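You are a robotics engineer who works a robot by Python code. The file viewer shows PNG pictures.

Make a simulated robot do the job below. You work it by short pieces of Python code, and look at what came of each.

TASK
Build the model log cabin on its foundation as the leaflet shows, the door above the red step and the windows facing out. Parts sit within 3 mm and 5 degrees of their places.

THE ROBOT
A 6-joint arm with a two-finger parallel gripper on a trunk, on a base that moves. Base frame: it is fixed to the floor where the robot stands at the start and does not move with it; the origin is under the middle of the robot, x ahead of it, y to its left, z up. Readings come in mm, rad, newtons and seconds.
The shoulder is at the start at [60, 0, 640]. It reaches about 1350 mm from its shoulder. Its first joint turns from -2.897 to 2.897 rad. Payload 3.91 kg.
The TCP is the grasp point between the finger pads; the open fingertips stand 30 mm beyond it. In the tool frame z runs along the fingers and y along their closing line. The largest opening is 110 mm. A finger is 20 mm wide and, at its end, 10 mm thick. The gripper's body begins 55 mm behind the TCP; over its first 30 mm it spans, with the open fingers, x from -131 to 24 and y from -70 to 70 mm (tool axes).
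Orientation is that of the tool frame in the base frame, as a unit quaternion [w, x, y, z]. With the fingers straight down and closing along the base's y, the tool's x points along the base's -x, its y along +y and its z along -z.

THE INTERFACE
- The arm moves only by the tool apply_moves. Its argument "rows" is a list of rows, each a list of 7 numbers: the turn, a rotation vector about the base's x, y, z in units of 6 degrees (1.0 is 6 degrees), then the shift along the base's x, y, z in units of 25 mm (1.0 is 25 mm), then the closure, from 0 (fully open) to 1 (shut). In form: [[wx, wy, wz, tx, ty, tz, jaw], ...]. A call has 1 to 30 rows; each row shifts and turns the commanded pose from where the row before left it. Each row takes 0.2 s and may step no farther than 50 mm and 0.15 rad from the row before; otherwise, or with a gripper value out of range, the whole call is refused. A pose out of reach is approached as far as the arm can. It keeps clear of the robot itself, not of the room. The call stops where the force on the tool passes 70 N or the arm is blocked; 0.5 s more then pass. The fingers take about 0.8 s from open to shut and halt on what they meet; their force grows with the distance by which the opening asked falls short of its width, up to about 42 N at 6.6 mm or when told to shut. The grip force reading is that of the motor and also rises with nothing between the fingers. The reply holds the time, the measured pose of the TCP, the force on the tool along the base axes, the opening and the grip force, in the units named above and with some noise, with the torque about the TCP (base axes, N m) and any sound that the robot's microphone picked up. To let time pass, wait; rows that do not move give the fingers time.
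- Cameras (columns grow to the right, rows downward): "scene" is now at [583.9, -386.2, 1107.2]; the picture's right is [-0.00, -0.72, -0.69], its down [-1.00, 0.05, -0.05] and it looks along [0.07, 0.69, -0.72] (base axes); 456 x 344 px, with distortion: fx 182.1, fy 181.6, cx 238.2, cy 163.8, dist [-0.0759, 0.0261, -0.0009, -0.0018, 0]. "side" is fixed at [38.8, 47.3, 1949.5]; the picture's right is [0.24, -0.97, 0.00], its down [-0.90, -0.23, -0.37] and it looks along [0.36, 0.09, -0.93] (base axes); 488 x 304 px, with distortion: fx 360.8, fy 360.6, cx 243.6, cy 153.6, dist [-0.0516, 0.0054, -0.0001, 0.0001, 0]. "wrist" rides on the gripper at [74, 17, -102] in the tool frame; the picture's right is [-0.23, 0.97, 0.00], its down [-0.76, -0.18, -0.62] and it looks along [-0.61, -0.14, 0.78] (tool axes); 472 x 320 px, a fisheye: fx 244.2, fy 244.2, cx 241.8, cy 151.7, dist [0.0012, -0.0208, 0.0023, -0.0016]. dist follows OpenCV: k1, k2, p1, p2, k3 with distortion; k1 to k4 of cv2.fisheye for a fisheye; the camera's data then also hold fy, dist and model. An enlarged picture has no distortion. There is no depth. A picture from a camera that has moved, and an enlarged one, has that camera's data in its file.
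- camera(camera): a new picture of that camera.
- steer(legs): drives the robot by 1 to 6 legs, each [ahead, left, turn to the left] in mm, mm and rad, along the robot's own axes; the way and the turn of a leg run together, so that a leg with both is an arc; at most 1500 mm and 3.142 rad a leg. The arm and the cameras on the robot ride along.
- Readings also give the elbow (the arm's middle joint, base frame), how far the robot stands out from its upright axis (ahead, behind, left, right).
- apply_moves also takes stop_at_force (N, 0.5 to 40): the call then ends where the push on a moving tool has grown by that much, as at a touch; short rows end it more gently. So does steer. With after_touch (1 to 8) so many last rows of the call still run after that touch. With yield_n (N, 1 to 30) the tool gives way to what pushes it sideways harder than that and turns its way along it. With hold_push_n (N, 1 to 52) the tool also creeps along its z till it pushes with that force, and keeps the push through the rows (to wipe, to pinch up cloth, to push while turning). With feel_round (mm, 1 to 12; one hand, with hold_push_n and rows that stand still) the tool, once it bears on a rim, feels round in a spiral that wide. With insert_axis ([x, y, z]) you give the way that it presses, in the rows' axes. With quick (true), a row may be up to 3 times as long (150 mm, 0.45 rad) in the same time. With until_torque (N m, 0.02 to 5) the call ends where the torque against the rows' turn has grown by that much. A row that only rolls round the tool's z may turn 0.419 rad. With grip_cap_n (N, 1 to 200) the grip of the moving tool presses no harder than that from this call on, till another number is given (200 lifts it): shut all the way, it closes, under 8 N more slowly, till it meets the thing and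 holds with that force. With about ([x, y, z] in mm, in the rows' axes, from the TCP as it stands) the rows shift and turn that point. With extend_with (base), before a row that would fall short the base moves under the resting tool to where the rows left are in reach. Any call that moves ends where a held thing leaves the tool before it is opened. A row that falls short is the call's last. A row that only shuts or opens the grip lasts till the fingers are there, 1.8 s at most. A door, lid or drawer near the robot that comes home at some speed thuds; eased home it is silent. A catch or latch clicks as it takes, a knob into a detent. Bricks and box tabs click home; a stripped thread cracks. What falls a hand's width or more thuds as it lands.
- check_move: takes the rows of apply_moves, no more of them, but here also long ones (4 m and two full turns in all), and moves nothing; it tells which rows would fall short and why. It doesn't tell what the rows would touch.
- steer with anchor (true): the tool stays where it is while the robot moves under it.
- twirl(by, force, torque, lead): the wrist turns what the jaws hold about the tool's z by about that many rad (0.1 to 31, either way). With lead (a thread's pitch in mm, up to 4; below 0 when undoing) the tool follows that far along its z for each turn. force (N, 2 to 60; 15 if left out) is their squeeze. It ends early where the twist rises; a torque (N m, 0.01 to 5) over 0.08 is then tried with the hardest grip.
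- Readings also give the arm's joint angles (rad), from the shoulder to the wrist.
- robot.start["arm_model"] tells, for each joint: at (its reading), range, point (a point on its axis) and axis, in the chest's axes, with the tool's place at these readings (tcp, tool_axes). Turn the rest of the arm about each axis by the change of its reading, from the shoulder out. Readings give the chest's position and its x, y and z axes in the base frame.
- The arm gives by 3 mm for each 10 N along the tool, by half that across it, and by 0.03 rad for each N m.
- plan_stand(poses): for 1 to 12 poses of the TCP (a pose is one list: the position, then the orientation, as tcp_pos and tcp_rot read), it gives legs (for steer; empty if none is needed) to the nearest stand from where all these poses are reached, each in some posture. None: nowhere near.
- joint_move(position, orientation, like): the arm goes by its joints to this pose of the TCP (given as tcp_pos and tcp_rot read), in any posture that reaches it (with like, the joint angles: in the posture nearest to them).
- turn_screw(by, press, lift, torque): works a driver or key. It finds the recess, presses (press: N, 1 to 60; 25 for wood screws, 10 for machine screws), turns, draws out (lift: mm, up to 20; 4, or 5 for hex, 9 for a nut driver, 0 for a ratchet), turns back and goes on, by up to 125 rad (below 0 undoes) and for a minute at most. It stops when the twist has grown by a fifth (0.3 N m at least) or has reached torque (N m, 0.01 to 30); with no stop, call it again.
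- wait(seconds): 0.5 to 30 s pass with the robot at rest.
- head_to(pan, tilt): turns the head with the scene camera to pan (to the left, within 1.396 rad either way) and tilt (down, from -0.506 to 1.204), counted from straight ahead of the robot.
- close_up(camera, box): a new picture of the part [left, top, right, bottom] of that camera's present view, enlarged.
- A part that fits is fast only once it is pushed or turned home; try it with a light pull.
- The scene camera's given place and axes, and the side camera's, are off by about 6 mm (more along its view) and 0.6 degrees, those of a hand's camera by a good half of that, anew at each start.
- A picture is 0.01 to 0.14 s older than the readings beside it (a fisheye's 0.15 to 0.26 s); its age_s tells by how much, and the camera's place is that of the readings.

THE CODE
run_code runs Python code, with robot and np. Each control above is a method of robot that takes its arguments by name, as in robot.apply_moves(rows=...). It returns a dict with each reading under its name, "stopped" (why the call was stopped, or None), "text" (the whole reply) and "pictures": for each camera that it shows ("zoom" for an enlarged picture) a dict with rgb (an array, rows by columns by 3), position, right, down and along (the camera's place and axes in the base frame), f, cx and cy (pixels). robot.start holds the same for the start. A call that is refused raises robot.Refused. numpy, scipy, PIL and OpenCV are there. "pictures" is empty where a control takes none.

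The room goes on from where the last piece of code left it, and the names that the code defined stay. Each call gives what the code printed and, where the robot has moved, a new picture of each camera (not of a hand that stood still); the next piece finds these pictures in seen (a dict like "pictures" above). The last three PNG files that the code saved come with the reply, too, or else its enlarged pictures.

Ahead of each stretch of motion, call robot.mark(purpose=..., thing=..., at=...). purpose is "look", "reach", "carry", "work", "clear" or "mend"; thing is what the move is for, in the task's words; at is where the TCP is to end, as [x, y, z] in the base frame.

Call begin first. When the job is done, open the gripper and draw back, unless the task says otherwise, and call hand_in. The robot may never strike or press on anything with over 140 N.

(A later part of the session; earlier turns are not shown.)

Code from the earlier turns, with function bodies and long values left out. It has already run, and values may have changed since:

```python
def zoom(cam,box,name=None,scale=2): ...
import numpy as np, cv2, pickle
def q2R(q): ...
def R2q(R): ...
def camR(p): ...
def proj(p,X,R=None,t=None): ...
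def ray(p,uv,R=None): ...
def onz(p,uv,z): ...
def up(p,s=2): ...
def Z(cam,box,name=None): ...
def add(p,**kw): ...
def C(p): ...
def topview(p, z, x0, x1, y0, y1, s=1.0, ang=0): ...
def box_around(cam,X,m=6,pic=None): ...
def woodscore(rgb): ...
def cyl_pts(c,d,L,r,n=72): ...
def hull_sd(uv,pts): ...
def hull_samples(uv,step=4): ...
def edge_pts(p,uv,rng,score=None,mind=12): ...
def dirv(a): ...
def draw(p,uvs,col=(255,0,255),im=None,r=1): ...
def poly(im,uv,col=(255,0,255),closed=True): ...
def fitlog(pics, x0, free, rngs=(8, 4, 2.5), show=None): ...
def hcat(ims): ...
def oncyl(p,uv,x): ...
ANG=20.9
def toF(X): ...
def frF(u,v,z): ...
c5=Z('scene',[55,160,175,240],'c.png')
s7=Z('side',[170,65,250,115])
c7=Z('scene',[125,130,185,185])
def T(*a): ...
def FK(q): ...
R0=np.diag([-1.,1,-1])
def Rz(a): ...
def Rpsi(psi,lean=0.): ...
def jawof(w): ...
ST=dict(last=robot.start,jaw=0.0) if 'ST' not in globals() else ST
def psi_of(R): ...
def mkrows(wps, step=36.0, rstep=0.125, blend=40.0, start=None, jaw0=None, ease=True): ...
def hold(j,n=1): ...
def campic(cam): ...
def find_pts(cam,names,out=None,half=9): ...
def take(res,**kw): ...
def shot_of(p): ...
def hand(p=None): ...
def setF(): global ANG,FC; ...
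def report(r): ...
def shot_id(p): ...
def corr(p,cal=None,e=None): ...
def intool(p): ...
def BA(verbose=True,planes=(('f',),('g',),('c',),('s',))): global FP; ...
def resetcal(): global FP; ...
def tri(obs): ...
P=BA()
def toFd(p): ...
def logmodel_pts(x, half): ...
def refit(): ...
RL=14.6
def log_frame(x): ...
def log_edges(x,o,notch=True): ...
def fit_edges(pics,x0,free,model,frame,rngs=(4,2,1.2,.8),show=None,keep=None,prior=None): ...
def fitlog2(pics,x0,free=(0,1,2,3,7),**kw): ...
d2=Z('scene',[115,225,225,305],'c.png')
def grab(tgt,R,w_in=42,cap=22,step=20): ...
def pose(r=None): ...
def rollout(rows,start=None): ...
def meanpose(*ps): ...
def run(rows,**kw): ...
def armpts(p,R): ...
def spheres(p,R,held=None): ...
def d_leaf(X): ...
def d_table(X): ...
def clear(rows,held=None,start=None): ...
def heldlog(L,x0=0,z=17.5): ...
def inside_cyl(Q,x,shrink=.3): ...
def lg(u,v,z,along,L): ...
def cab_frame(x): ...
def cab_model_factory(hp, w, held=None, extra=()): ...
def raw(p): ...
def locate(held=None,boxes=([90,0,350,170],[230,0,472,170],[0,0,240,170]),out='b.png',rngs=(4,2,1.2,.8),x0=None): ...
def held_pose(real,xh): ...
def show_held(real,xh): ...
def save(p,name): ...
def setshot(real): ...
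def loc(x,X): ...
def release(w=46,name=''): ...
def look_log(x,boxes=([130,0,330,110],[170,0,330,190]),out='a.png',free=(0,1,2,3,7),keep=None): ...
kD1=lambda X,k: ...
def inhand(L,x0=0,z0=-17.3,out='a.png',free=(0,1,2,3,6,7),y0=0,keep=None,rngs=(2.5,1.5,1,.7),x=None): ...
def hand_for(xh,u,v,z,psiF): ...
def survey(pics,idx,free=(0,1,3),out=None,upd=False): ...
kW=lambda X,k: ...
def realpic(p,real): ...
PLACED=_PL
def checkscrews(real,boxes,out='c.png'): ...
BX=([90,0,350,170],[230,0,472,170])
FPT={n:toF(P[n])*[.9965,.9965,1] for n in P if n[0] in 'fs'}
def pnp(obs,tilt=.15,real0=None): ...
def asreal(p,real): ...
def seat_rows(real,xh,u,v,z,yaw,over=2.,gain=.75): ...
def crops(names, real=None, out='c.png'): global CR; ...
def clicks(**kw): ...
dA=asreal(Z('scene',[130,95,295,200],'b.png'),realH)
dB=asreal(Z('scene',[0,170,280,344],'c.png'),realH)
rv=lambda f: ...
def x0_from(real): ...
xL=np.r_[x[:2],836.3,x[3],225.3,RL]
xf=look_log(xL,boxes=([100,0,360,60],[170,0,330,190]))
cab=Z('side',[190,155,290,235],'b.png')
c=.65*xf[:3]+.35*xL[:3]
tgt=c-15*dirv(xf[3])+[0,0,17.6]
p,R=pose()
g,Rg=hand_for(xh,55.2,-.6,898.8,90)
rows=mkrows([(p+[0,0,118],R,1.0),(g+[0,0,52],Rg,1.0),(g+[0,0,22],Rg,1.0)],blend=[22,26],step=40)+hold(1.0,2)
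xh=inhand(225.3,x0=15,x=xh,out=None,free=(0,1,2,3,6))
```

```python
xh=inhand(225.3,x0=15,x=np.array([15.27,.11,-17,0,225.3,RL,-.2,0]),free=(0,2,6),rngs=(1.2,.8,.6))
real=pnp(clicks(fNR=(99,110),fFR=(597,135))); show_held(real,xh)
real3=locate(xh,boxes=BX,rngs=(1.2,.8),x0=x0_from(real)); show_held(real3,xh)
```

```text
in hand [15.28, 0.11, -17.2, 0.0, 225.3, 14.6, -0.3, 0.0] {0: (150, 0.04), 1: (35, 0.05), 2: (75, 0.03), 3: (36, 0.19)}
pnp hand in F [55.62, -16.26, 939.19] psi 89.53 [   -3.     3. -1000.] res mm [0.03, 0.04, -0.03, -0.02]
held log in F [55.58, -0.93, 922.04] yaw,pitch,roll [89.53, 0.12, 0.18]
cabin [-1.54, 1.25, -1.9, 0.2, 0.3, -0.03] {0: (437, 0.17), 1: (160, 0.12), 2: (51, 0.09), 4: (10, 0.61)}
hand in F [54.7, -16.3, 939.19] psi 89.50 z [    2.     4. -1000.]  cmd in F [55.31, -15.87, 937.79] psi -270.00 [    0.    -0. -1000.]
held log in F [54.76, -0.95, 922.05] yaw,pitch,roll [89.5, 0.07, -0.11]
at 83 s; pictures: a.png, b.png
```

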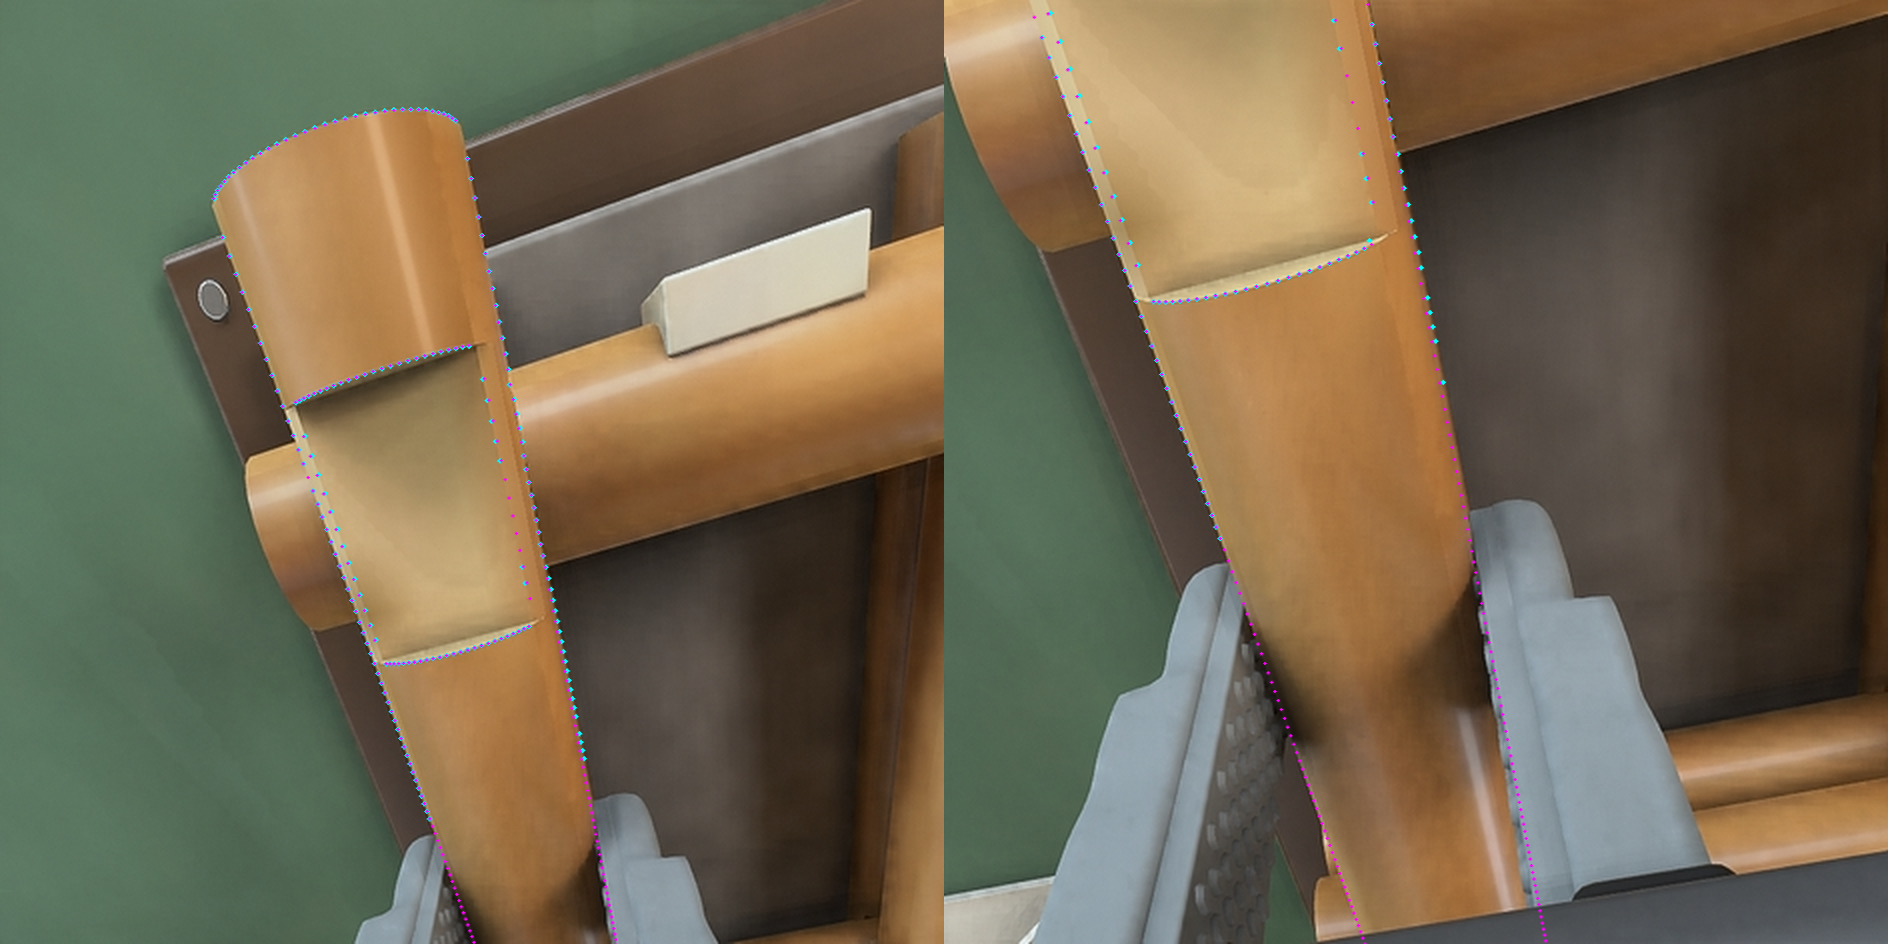

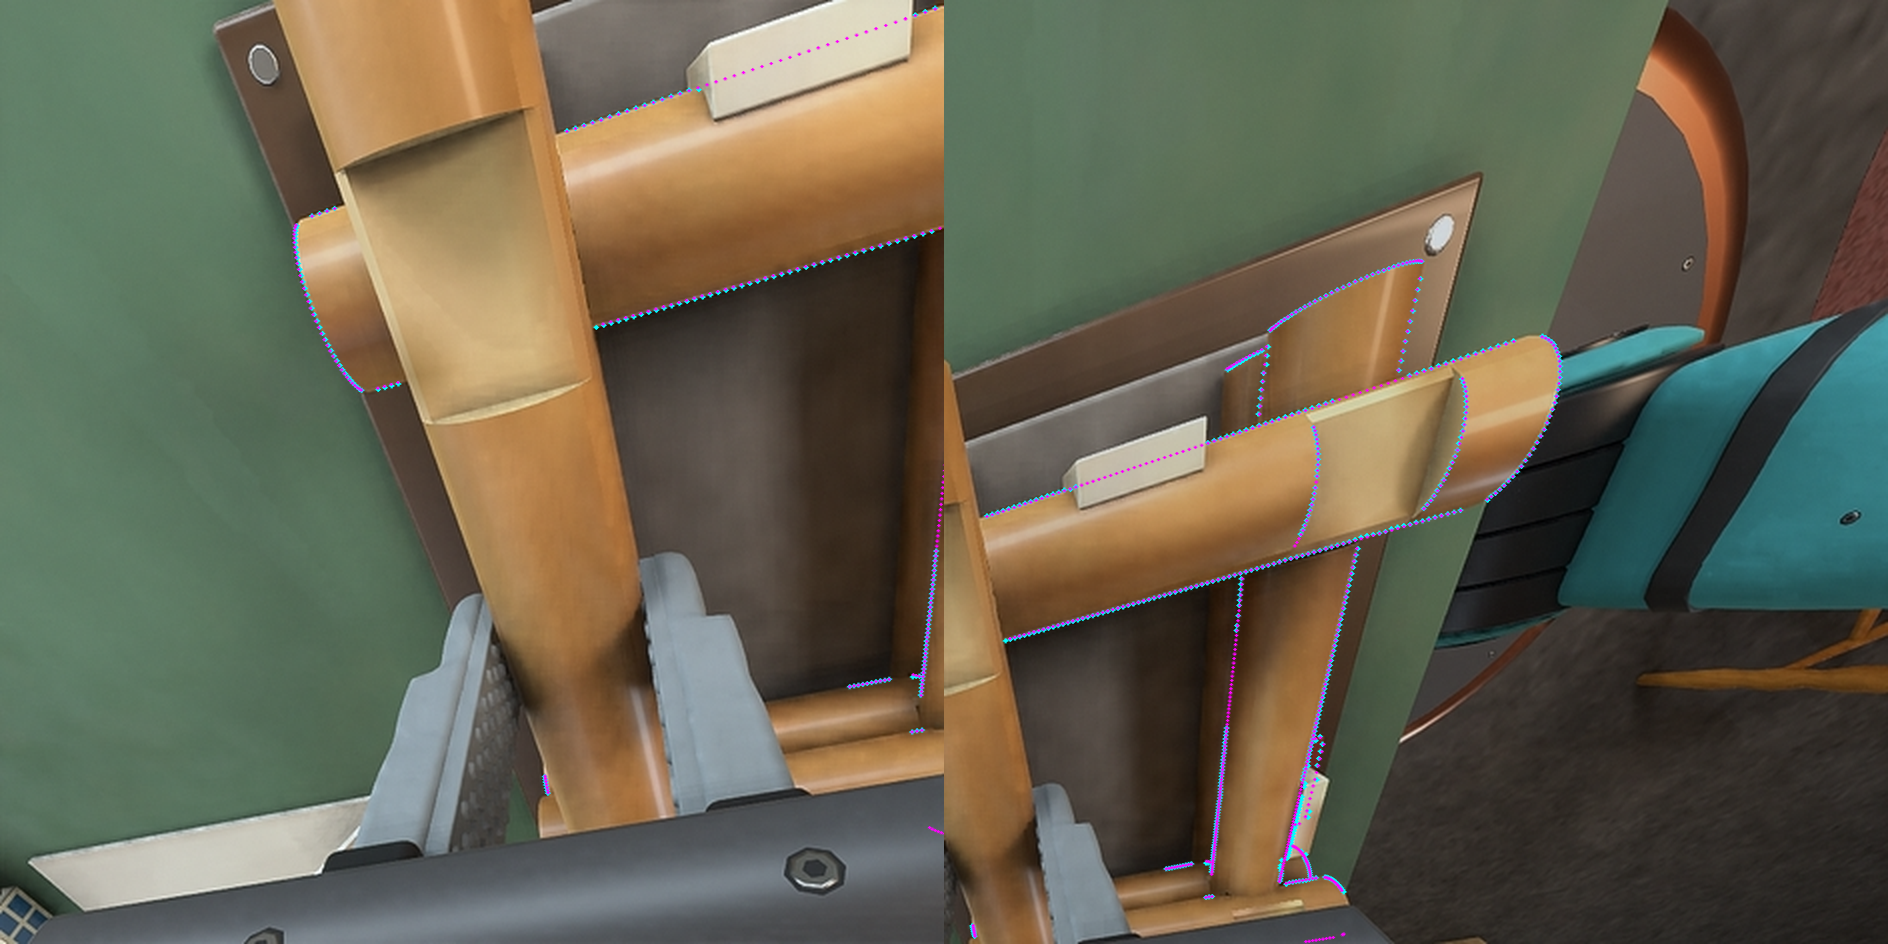

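```python
rm=meanpose(real,real3)
rows=seat_rows(rm,xh,55.1,-.7,898.8,90,over=1.5)
r=run(rows+hold(1.0,2),stop_at_force=6)
xh2=inhand(225.3,x0=15,x=xh,free=(0,2,6),rngs=(1.2,.8,.6),out=None)
crops(['fNR','fFR']); wA=Z('wrist',[90,0,350,170],'a.png')
```

```text
correction [-0.06, 0.13, -23.25] 0.49
t 85.0 tcp [395.3 137.2 915.1] read [395.4, 137.7, 914.1] F [ 56.1 -15.8 915.1] psi 110.89 z-axis [   -3.     1. -1000.] 
   w 28.7 gf 19.5 f [1.1, 0.6, 5.1] tq [-0.02, -0.05, 0.01] stop None q [-0.39, -0.39, 0.0, 2.2, -0.0, 1.33, -1.55]
  > mean force: [-0.61, 0.15, 3.72]
   cmd [394.5 137.  913. ] F [ 55.3 -15.7 913. ]
in hand [15.27, 0.11, -17.25, 0.0, 225.3, 14.6, -0.4, 0.0] {0: (162, 0.03), 1: (35, 0.05), 2: (75, 0.03), 3: (28, 0.19)}
at 85 s; pictures: scene, wrist, side, c.png, a.png
```

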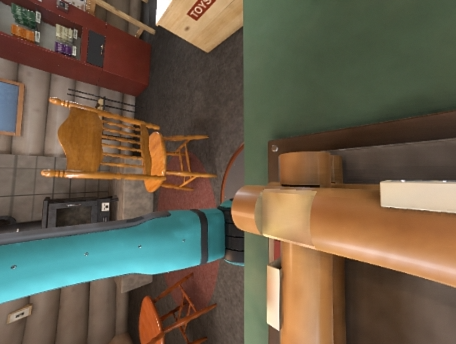

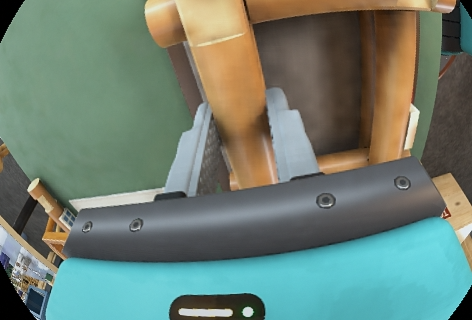

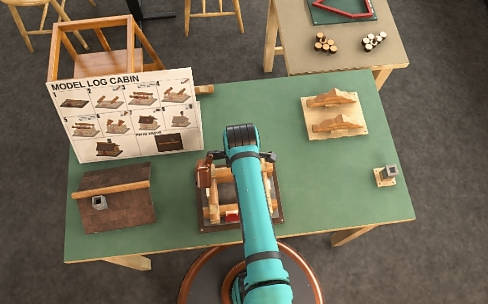

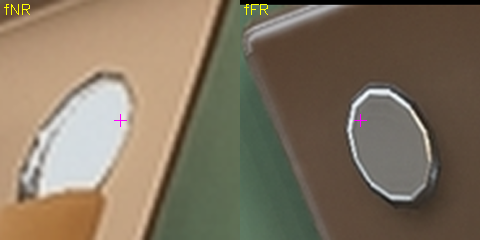

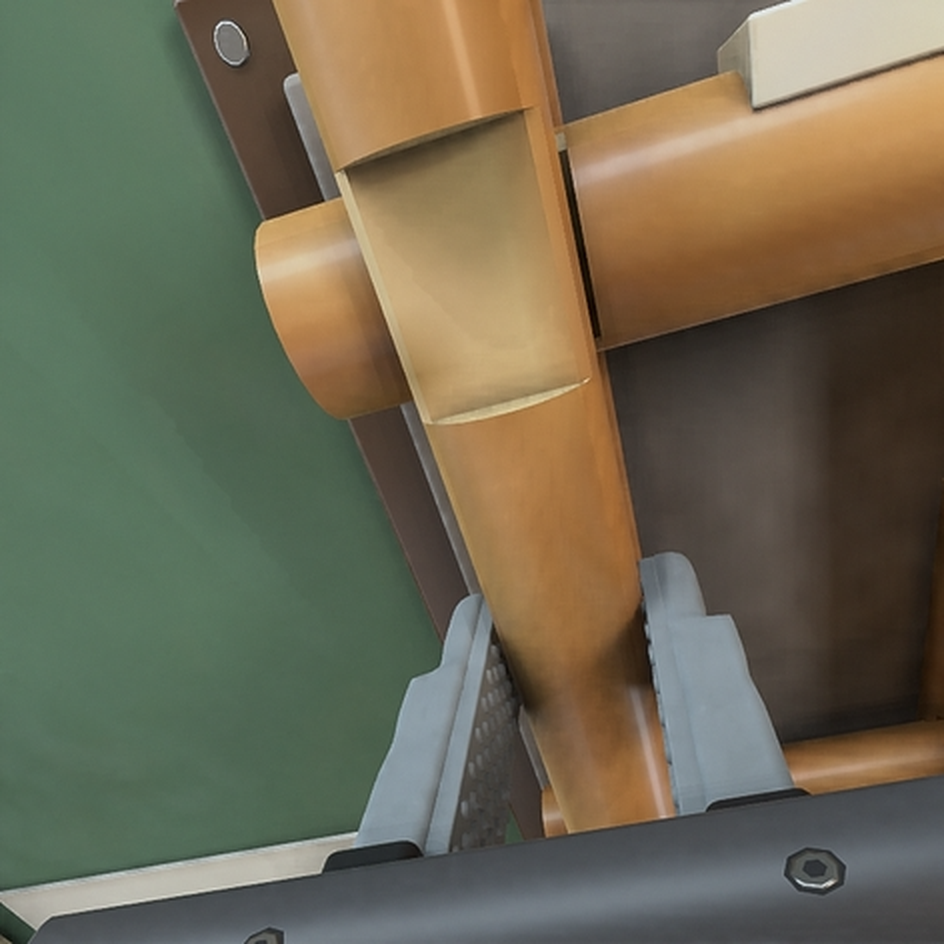

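```python
real=pnp(clicks(fNR=(85,146),fFR=(389,145))); show_held(real,xh2)
x0=np.r_[frF(397,156,836.3),ANG+90,225.3,RL,0,0]
print(T(dA,(760,248),s7,(530,290),c7,(462,226)))
pL=onz(dA,(104,505),836.3); print(toF(pL))
kD2=lambda p,X,u,k: not(k==0 and abs(X[0])<55 and X[1]>0) and not (p['position'][2]>1500 and X[0]>-50)
best=None
for dyaw in (-3,0,3):
    e0=frF(398,43,836.3); x=x0.copy(); x[3]+=dyaw; x[:3]=e0+112.6*dirv(x[3])
    x,e=fitlog2([dA,s7,c7,d2],x,free=(0,1,3),keep=kD2,rngs=(6,4,2,1.5)); print(toF(x[:3]),x[3]-ANG,e)
xD2,e=fitlog2([dA,s7],x,free=(0,1,2,3),keep=kD2,rngs=(2,1.5),show='a.png'); print(toF(xD2[:3]),xD2[3]-ANG,e)
```

```text
pnp hand in F [56.63, -16.65, 916.1] psi -269.96 [   -2.     2. -1000.] res mm [0.01, 0.02, -0.01, -0.01]
held log in F [56.47, -1.35, 898.88] yaw,pitch,roll [90.04, 0.29, 0.14]
(array([695.7, 314.3, 836.8]), array([399.8,  43.4, 836.8]), array([0.8, 0.6, 0.7]))
[404.2 296.9 836.3]
[399.9 156.5 836.3] 90.0360335565876 {0: (546, 0.13), 1: (289, 0.17), 2: (232, 0.28), 3: (73, 0.22)}
[399.9 156.5 836.3] 90.03602878031677 {0: (546, 0.13), 1: (289, 0.17), 2: (232, 0.28), 3: (73, 0.22)}
[399.4 156.5 836.3] 90.32593556758653 {0: (358, 0.29), 1: (273, 0.21), 2: (231, 0.33), 3: (46, 0.26)}
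[399.5 155.3 838.5] 89.95309085241152 {0: (210, 0.09), 1: (141, 0.15), 2: (118, 0.16), 3: (24, 0.19)}
at 85 s; pictures: a.png
```

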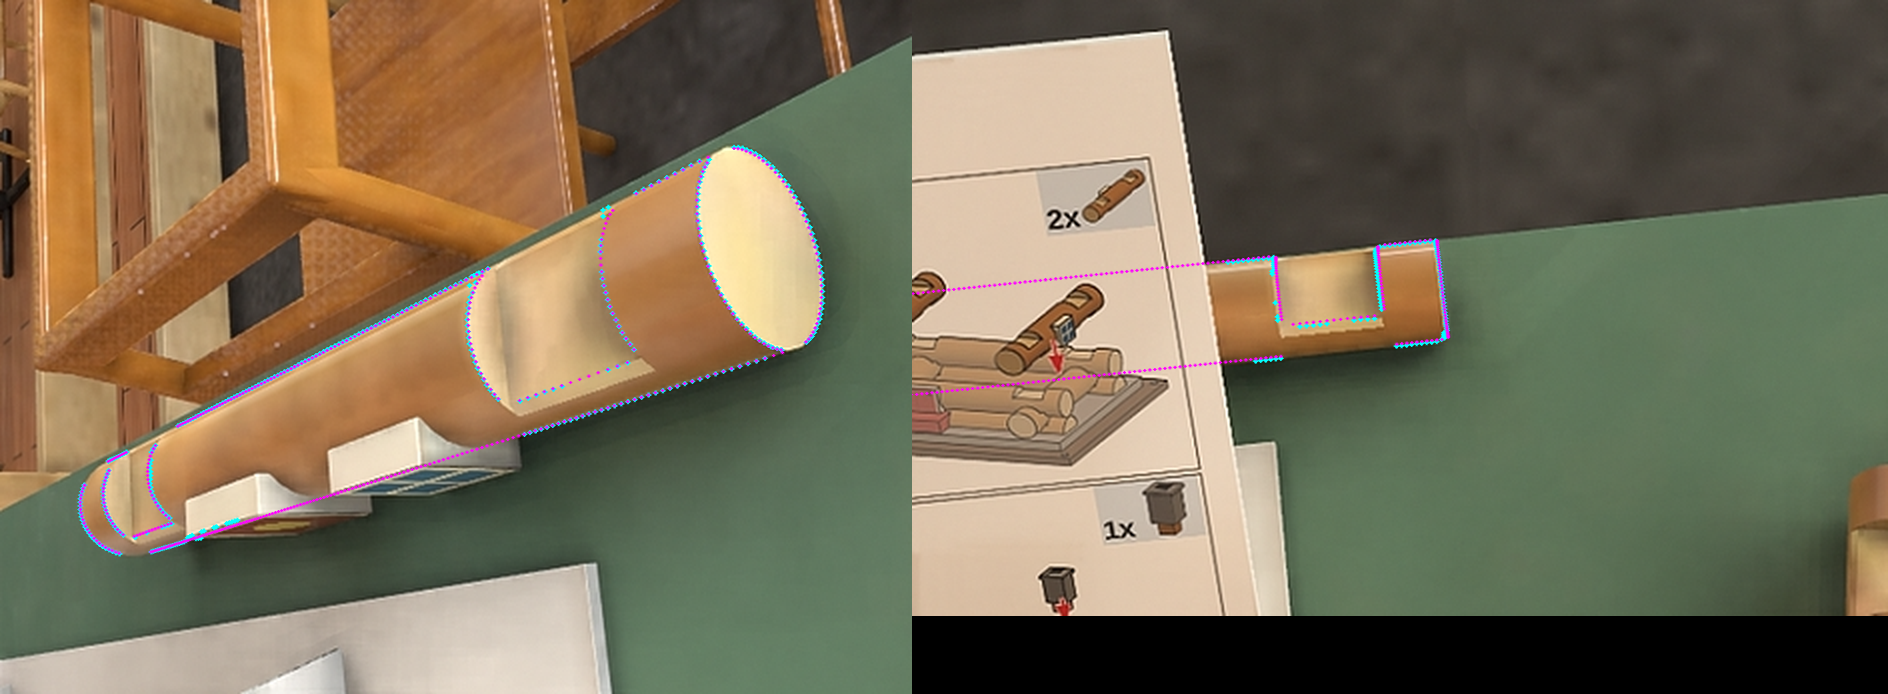

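```python
xD2=np.r_[frF(399.7,156,836.3),ANG+90,225.3,RL,0,0]
xd=np.r_[frF(399.5,155.3,838.5),ANG+90,225.3,RL,0,0]
for n,uv,h in (('win R',(422,466),11.5),('win L',(331,495),11.5),('door R',(259,515),13.5),('door L',(188,539),13.5)): print(n,loc(xd,onz(dA,uv,838.5+h)))
print('strut foot',toF(onz(dB,(623,213),826+2)),'base corner',toF(onz(dB,(765,165),826+2)))
print('strut',T(dB,(623,213),c5,(707,142)))
q=C(c5); d=ray(q,(370,226)); 
for vv in (170,180): o=toF(q['position']); dd=Rz(-ANG)@d; print(o+dd*(vv-o[1])/dd[1])
hz=Z('side',[185,115,285,200]); q=C(hz); im=hz['rgb'].copy(); p,R=real
for n,X,r_ in spheres(p,R):
    if n in('head','wcam','wrist','body'):
        u=proj(q,X)[0]; cv2.circle(im,(int(u[0]),int(u[1])),int(r_*q['f']/((X-q['position'])@q['along'])),(255,0,255) if n=='head' else (255,255,0),1,cv2.LINE_AA)
save(im,'a.png')
```

```text
win R [-45.2  18.4  11.5]
win L [-15.1  18.5  11.5]
door R [10.4 18.4 13.5]
door L [45.4 18.7 13.5]
strut foot [351.7 178.  828. ] base corner [361.1  94.9 828. ]
strut (array([600.3, 430.4, 823.3]), array([351.7, 185.7, 823.3]), array([0.1, 0.1]))
[299.5 170.  988.3]
[302.9 180.  986.7]
at 85 s; pictures: a.png
```

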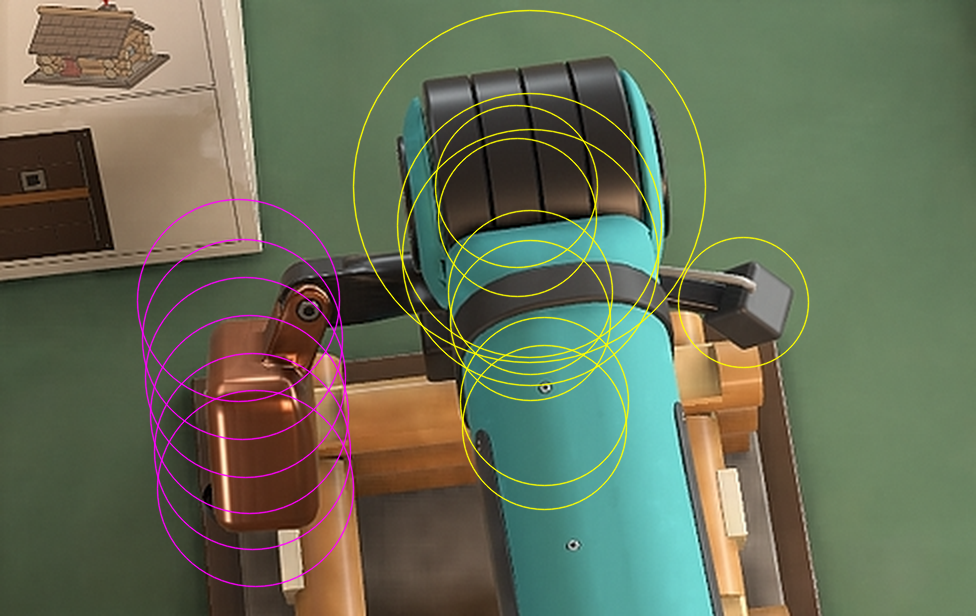

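```python
PLACED.append(lg(55.9,-1.3,898.85,'v',225.3))
_dl=d_leaf
def d_strut(X):
    f=toF(X); a=np.array([352.,825]); b=np.array([288.,1035]); q=np.array([f[0],f[2]]); t=np.clip((q-a)@(b-a)/((b-a)@(b-a)),0,1)
    d=np.linalg.norm(q-a-t*(b-a)); n=np.array([b[1]-a[1],a[0]-b[0]]); 
    if (q-a)@n<0 and f[2]<1035 and f[0]>169+(f[2]-824)*.57: d=0
    return np.hypot(d,max(178-f[1],f[1]-190,0))
def d_leaf(X): return min(_dl(X),d_strut(X))
TH=33.; RD=Rpsi(ANG+90,-TH)
hD=30.3*np.cos(np.radians(TH))+10*np.sin(np.radians(TH))+1.8-14.6   # TCP above the log's axis
def graspD2(c,yaw): 
    R=Rpsi(yaw,-TH); gp=c-29*dirv(yaw)+2.1*dirv(yaw+90); return gp-R[:,2]*hD/np.cos(np.radians(TH)),R
gD,_=graspD2(xD2[:3],ANG+90); print(hD,toF(gD))
ST['cmd']=(frF(55.6,-15.9,914.5),ST['cmd'][1])
p,R=pose(); pre=gD-RD[:,2]*45
rows=mkrows([(p+[0,0,55],R,jawof(46)),(frF(200,-75,965),Rpsi(ANG+90,-24),jawof(48)),(frF(400,-45,935),RD,jawof(50)),(frF(398,55,912),RD,jawof(50)),(pre,RD,jawof(50))],blend=[22,60,45,20],jaw0=jawof(46),step=36)+hold(jawof(50),2)
rows2=mkrows([(gD,RD,.5)],start=rollout(rows)[-1],step=15)
clear(rows+rows2)
for i,(a,b) in enumerate(rollout(rows+rows2)):
    dd={}
    for n,X,r_ in spheres(a,b): dd[n]=min(dd.get(n,1e9),round(d_leaf(X)-r_))
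    print(i,toF(a),{k:v for k,v in dd.items() if v<70})
```

```text
18.05810855889662 [397.6 115.3 854.4]
rows 24 clear: {('head', 'leaf'): (-2, 23), ('fore', 'leaf'): (44, 23), ('upper', 'table'): (33, 23)}
every row is in reach
0 [ 55.6 -15.9 931.7] {}
1 [ 61.3 -18.2 964.4] {}
2 [ 92.2 -30.9 968.4] {}
3 [124.1 -43.9 967.4] {}
4 [156.  -56.6 966.3] {}
5 [189.2 -65.4 964.2] {}
6 [223.2 -68.6 960.9] {}
7 [257.2 -66.4 956.4] {}
8 [290.9 -61.4 951.4] {}
9 [324.6 -56.3 946.3] {'head': 55}
10 [358.2 -51.2 941.3] {'head': 47}
11 [387.9 -36.6 934.5] {'head': 40}
12 [399.1  -5.9 926. ] {'head': 22}
13 [398.5  27.6 918.3] {'head': 7}
14 [398.   60.4 908.3] {'head': 11}
15 [397.7  81.7 897.1] {'head': 16}
16 [397.6  90.8 892.1] {'head': 18, 'fore': 66}
17 [397.6  90.8 892.1] {'head': 18, 'fore': 66}
18 [397.6  90.8 892.1] {'head': 18, 'fore': 66}
19 [397.6  94.3 886.7] {'head': 14, 'fore': 63}
20 [397.6 101.3 875.9] {'head': 8, 'fore': 56}
21 [397.6 108.3 865.1] {'head': 3, 'fore': 50}
22 [397.6 113.2 857.6] {'head': -1, 'fore': 45}
23 [397.6 115.3 854.4] {'head': -2, 'fore': 44}
at 85 s; pictures: scene, wrist, side
```

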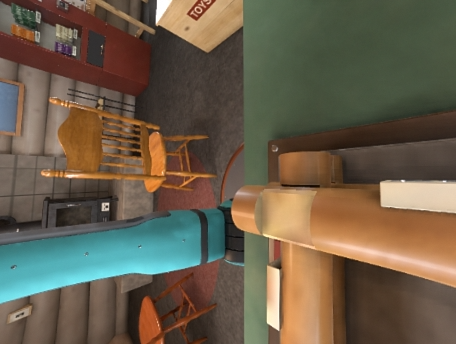

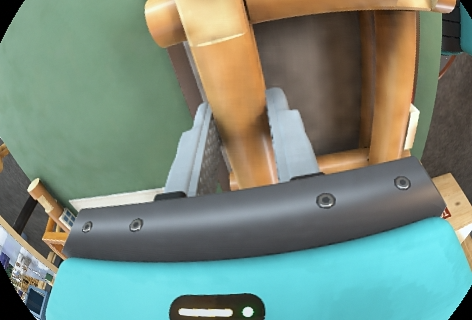

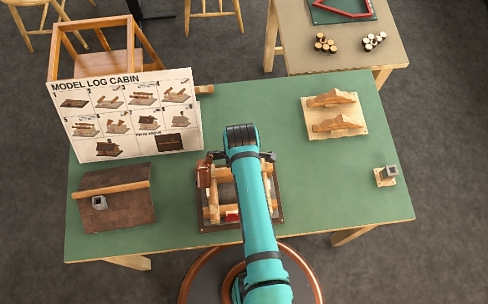

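```python
release(46,'second plain long log')
robot.mark(purpose='reach',thing='door-top log behind the leaflet',at=gD.tolist())
r=robot.head_to(pan=0.0,tilt=-0.07); ST['last']=r; report(r)
sp=campic('scene'); t,R=hand(); print(R.T@(sp['position']-t),(R.T@camR(sp)).T.round(3).tolist())
hz=Z('side',[185,115,285,200],'a.png')
```

```text
t 86.0 tcp [395.2 136.9 915.1] read [395.1, 136.3, 914.4] F [ 55.9 -16.1 915.1] psi 110.98 z-axis [   -6.    -0. -1000.] 
   w 45.5 gf 0.0 f [0.6, -0.1, -0.6] tq [0.01, -0.01, -0.03] stop None q [-0.39, -0.39, 0.0, 2.2, -0.0, 1.34, -1.55]
  > mean force: [0.05, 0.3, 0.1]
   cmd [394.8 137.  914.5] F [ 55.6 -15.9 914.5]
t 87.5 tcp [395.2 136.9 915.3] read [395.0, 136.4, 914.4] F [ 55.9 -16.1 915.3] psi 110.98 z-axis [   -6.    -0. -1000.] 
   w 45.5 gf 0.1 f [0.7, -1.0, 0.9] tq [0.03, 0.01, 0.0] stop None q [-0.39, -0.39, 0.0, 2.2, -0.0, 1.34, -1.55]
[-116.4    0.1  -35.3] [[-0.001, -1.0, 0.001], [0.998, -0.001, 0.068], [-0.068, 0.001, 0.998]]
at 88 s; pictures: scene, wrist, side, a.png
```

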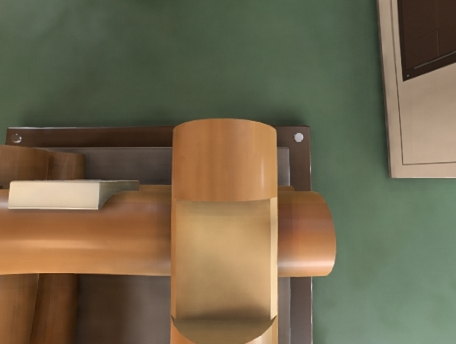

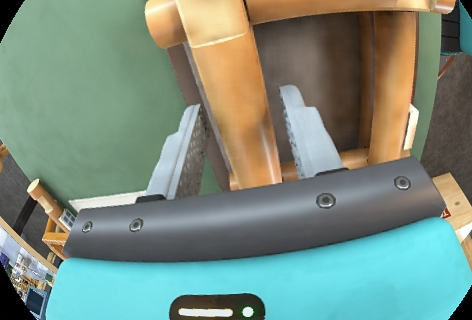

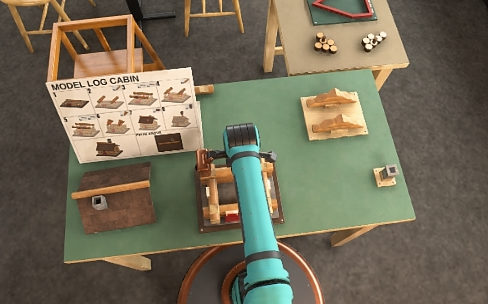

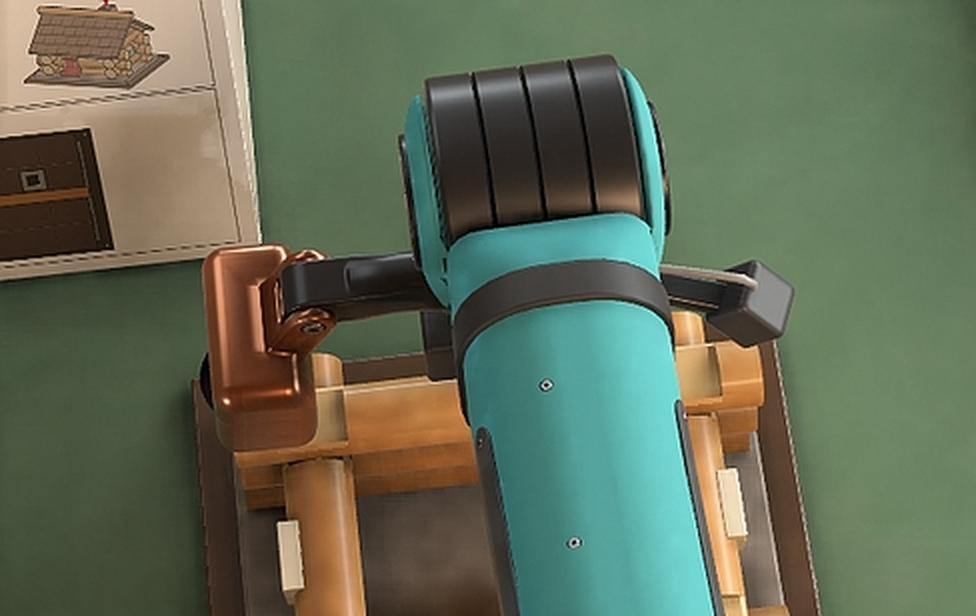

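```python
HEAD=[np.array([-106,0,-115.]),np.array([-111,0,-62.])]
p,R=pose()
rows=mkrows([(p+[0,0,55],R,jawof(46)),(frF(200,-75,965),Rpsi(ANG+90,-24),jawof(48)),(frF(400,-45,935),RD,jawof(50)),(frF(398,55,912),RD,jawof(50)),(pre,RD,jawof(50))],blend=[22,60,45,20],jaw0=jawof(46),step=36)+hold(jawof(50),2)
clear(rows+mkrows([(gD,RD,.5)],start=rollout(rows)[-1],step=15))
sA=Z('scene',[0,110,76,167],'a.png'); sB=Z('scene',[260,110,336,167],'b.png')
for p_,n in((sA,'fNL'),(sB,'fFL')):
    q=realpic(p_,real); print(n,proj(q,frF(*FPT[n])),q['f']/120)
```

```text
rows 24 clear: {('fore', 'leaf'): (44, 23), ('upper', 'table'): (33, 23)}
every row is in reach
fNL [[172.7 349. ]] 17.333333333333332
fFL [[447.1 329.4]] 17.529999999999998
at 88 s; pictures: scene, wrist, side, a.png, b.png
```

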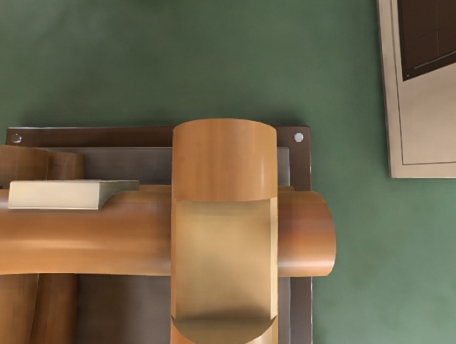

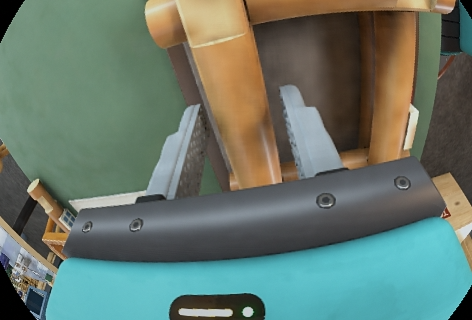

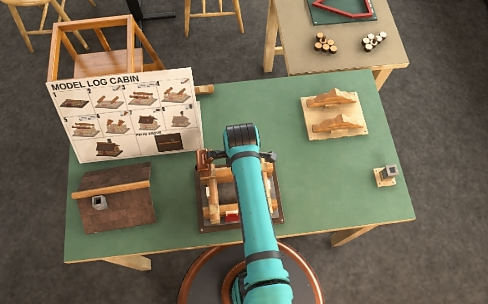

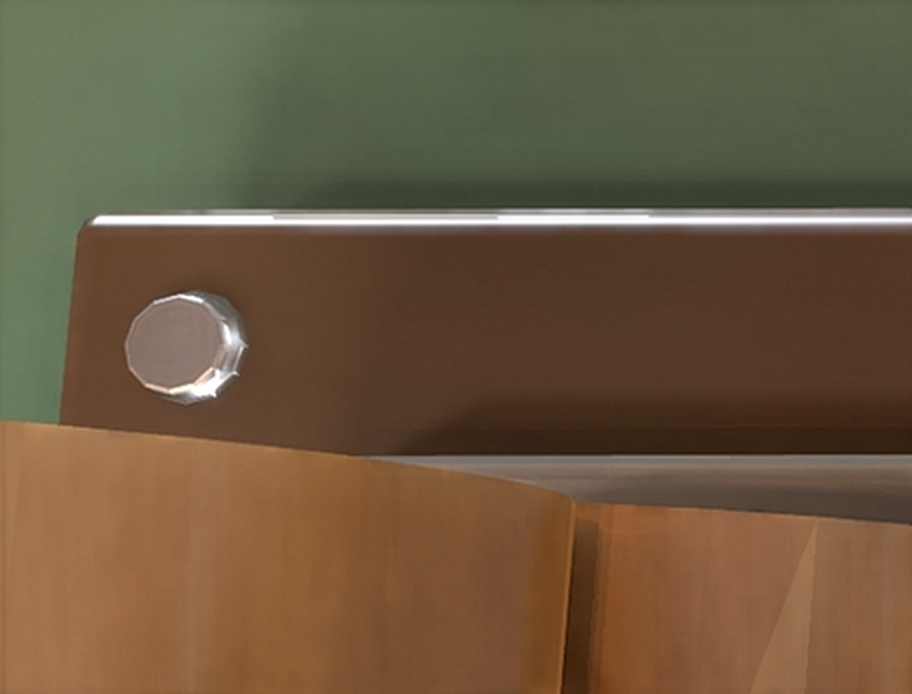

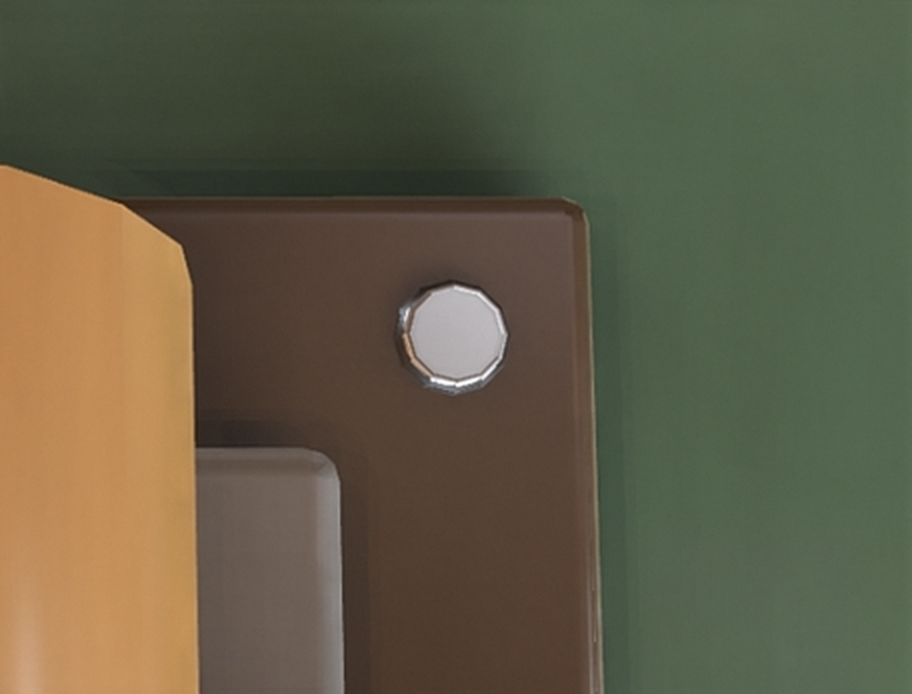

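```python
r=run(rows)
kD2w=lambda X,k: not(k==0 and abs(X[0])<52 and X[1]>0)
xf=look_log(xD2,boxes=([130,0,330,110],[170,0,330,190]),keep=kD2w)
sD=raw(Z('scene',[140,120,340,344]))
hp=hand(); xg=xf.copy(); xg[:3]+=hp[0]-pose()[0]
x2,e=fitlog2([sD],xg,free=(0,1,2),keep=lambda p,X,u,k: kD2w(X,k),rngs=(3,2,1),show='b.png'); print(x2[:3]-xg[:3],e)
```

```text
t 92.0 tcp [675.2 358.5 890.3] read [673.2, 358.8, 889.6] F [396.3  92.  890.3] psi 110.74 z-axis [-195.  507. -839.] 
   w 49.2 gf 0.2 f [-1.0, 0.1, -0.1] tq [-0.06, 0.02, 0.0] stop None q [-0.37, 0.21, 0.0, 1.71, 0.6, 1.27, -1.76]
  > mean force: [-0.28, 0.11, -0.09]
   cmd [676.9 357.8 892.1] F [397.6  90.8 892.1]
log [654.85, 420.7, 835.61, 110.86, 225.3, 14.6, 0.0, 0.36] {0: (417, 0.04), 1: (146, 0.04), 2: (184, 0.08), 3: (26, 0.02)} 
 in cmd frame [656.5 420.  837.4] vs map [0.8 0.4 1.1]
[ 0.1 -2.5  0.7] {0: (121, 0.04), 1: (35, 0.02), 2: (49, 0.04), 3: (25, 0.2)}
at 92 s; pictures: scene, wrist, side, a.png, b.png
```

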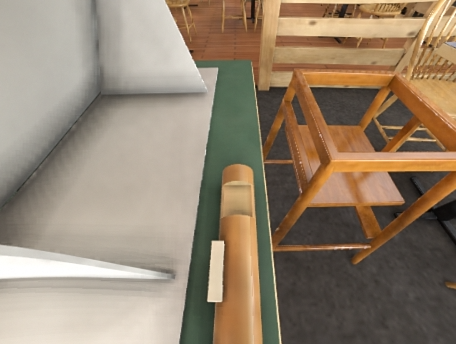

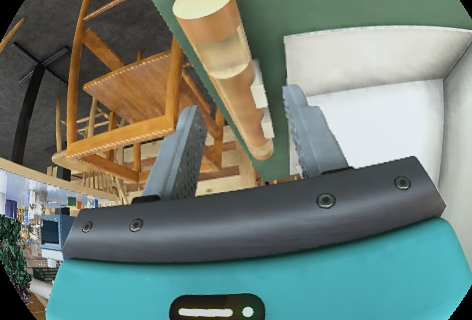

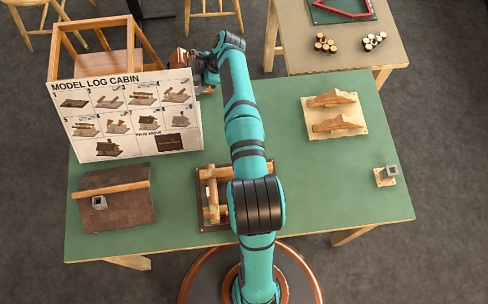

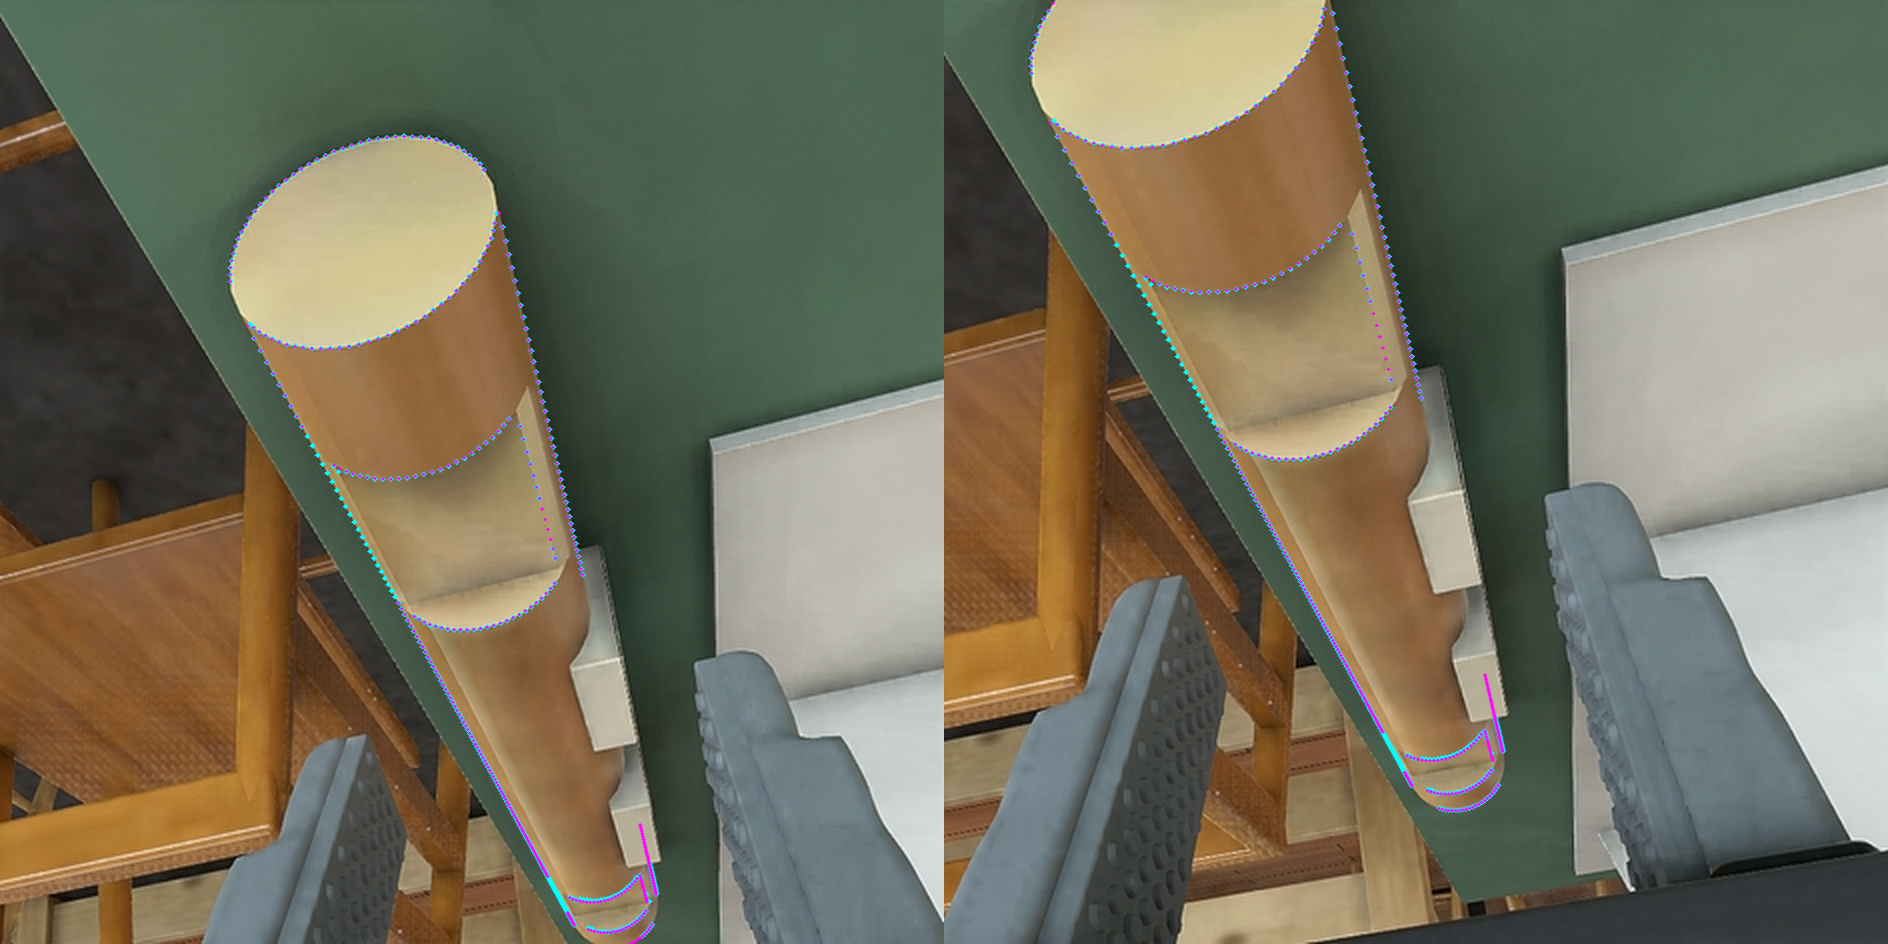

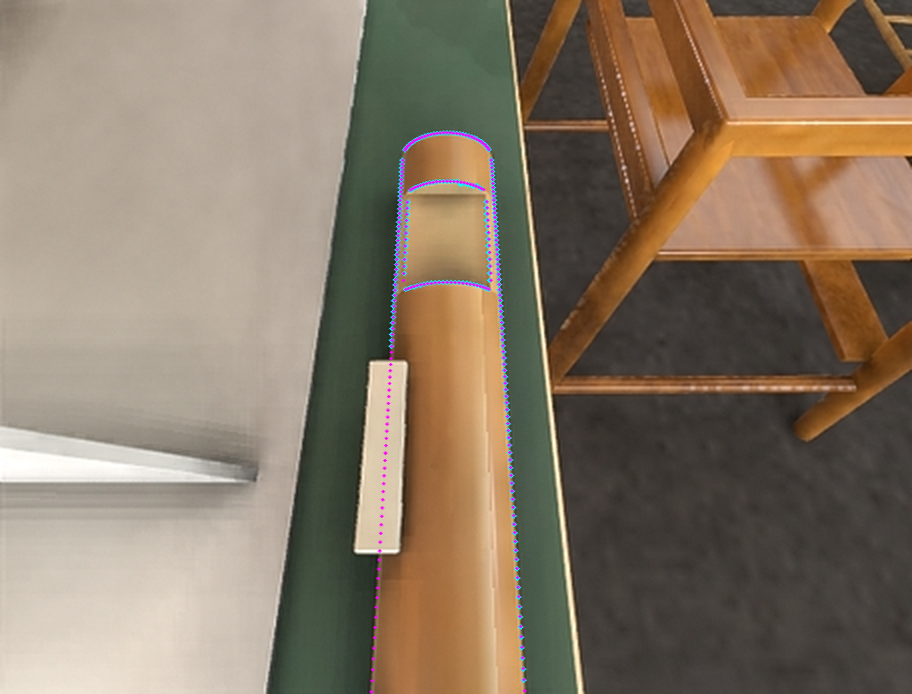

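```python
c=.6*xf[:3]+.4*xD2[:3]; gD,RDg=graspD2(c,xf[3])
r=grab(gD,RDg,w_in=44,step=16)
t,R=gD,RDg; Rh=R0@R.T; ch=Rh@(c-t); print(ch)
def inhandD(x,out='a.png',free=(0,1,2,3,6,7),rngs=(2.5,1.5,1,.7)):
    ws=[intool(Z('wrist',[130,0,330,110])),intool(Z('scene',[150,120,320,300]))]
    def kp(p,X,u,k):
        if p['cam']=='wrist': return X[0]<-60 and not (k==0 and X[0]>-97)
        return X[0]>48
    x,e=fitlog2(ws,x,free=free,show=out,keep=kp,rngs=rngs,prior={7:(0,2)}); print('in hand',x.round(2).tolist(),e); return x
xh=inhandD(np.r_[ch,0,225.3,RL,-TH,0])
```

```text
t 94.8 tcp [667.  380.3 853.4] read [667.4, 380.2, 852.8] F [396.3 115.3 853.4] psi 110.75 z-axis [-195.  507. -839.] 
   w 32.5 gf 20.9 f [-0.5, 0.1, 0.8] tq [0.11, 0.05, 0.01] stop None q [-0.4, 0.23, 0.0, 1.75, 0.62, 1.21, -1.77]
  > mean force: [-0.02, 0.03, 0.25]
   cmd [668.7 381.1 855. ] F [398.2 115.4 855. ]
[ 24.3  -2.1 -37.3]
in hand [25.29, -1.66, -40.2, 0.04, 225.3, 14.6, -33.23, 2.48] {0: (63, 0.02), 1: (111, 0.09), 2: (43, 0.04), 3: (37, 0.2)}
at 95 s; pictures: scene, wrist, side, a.png
```

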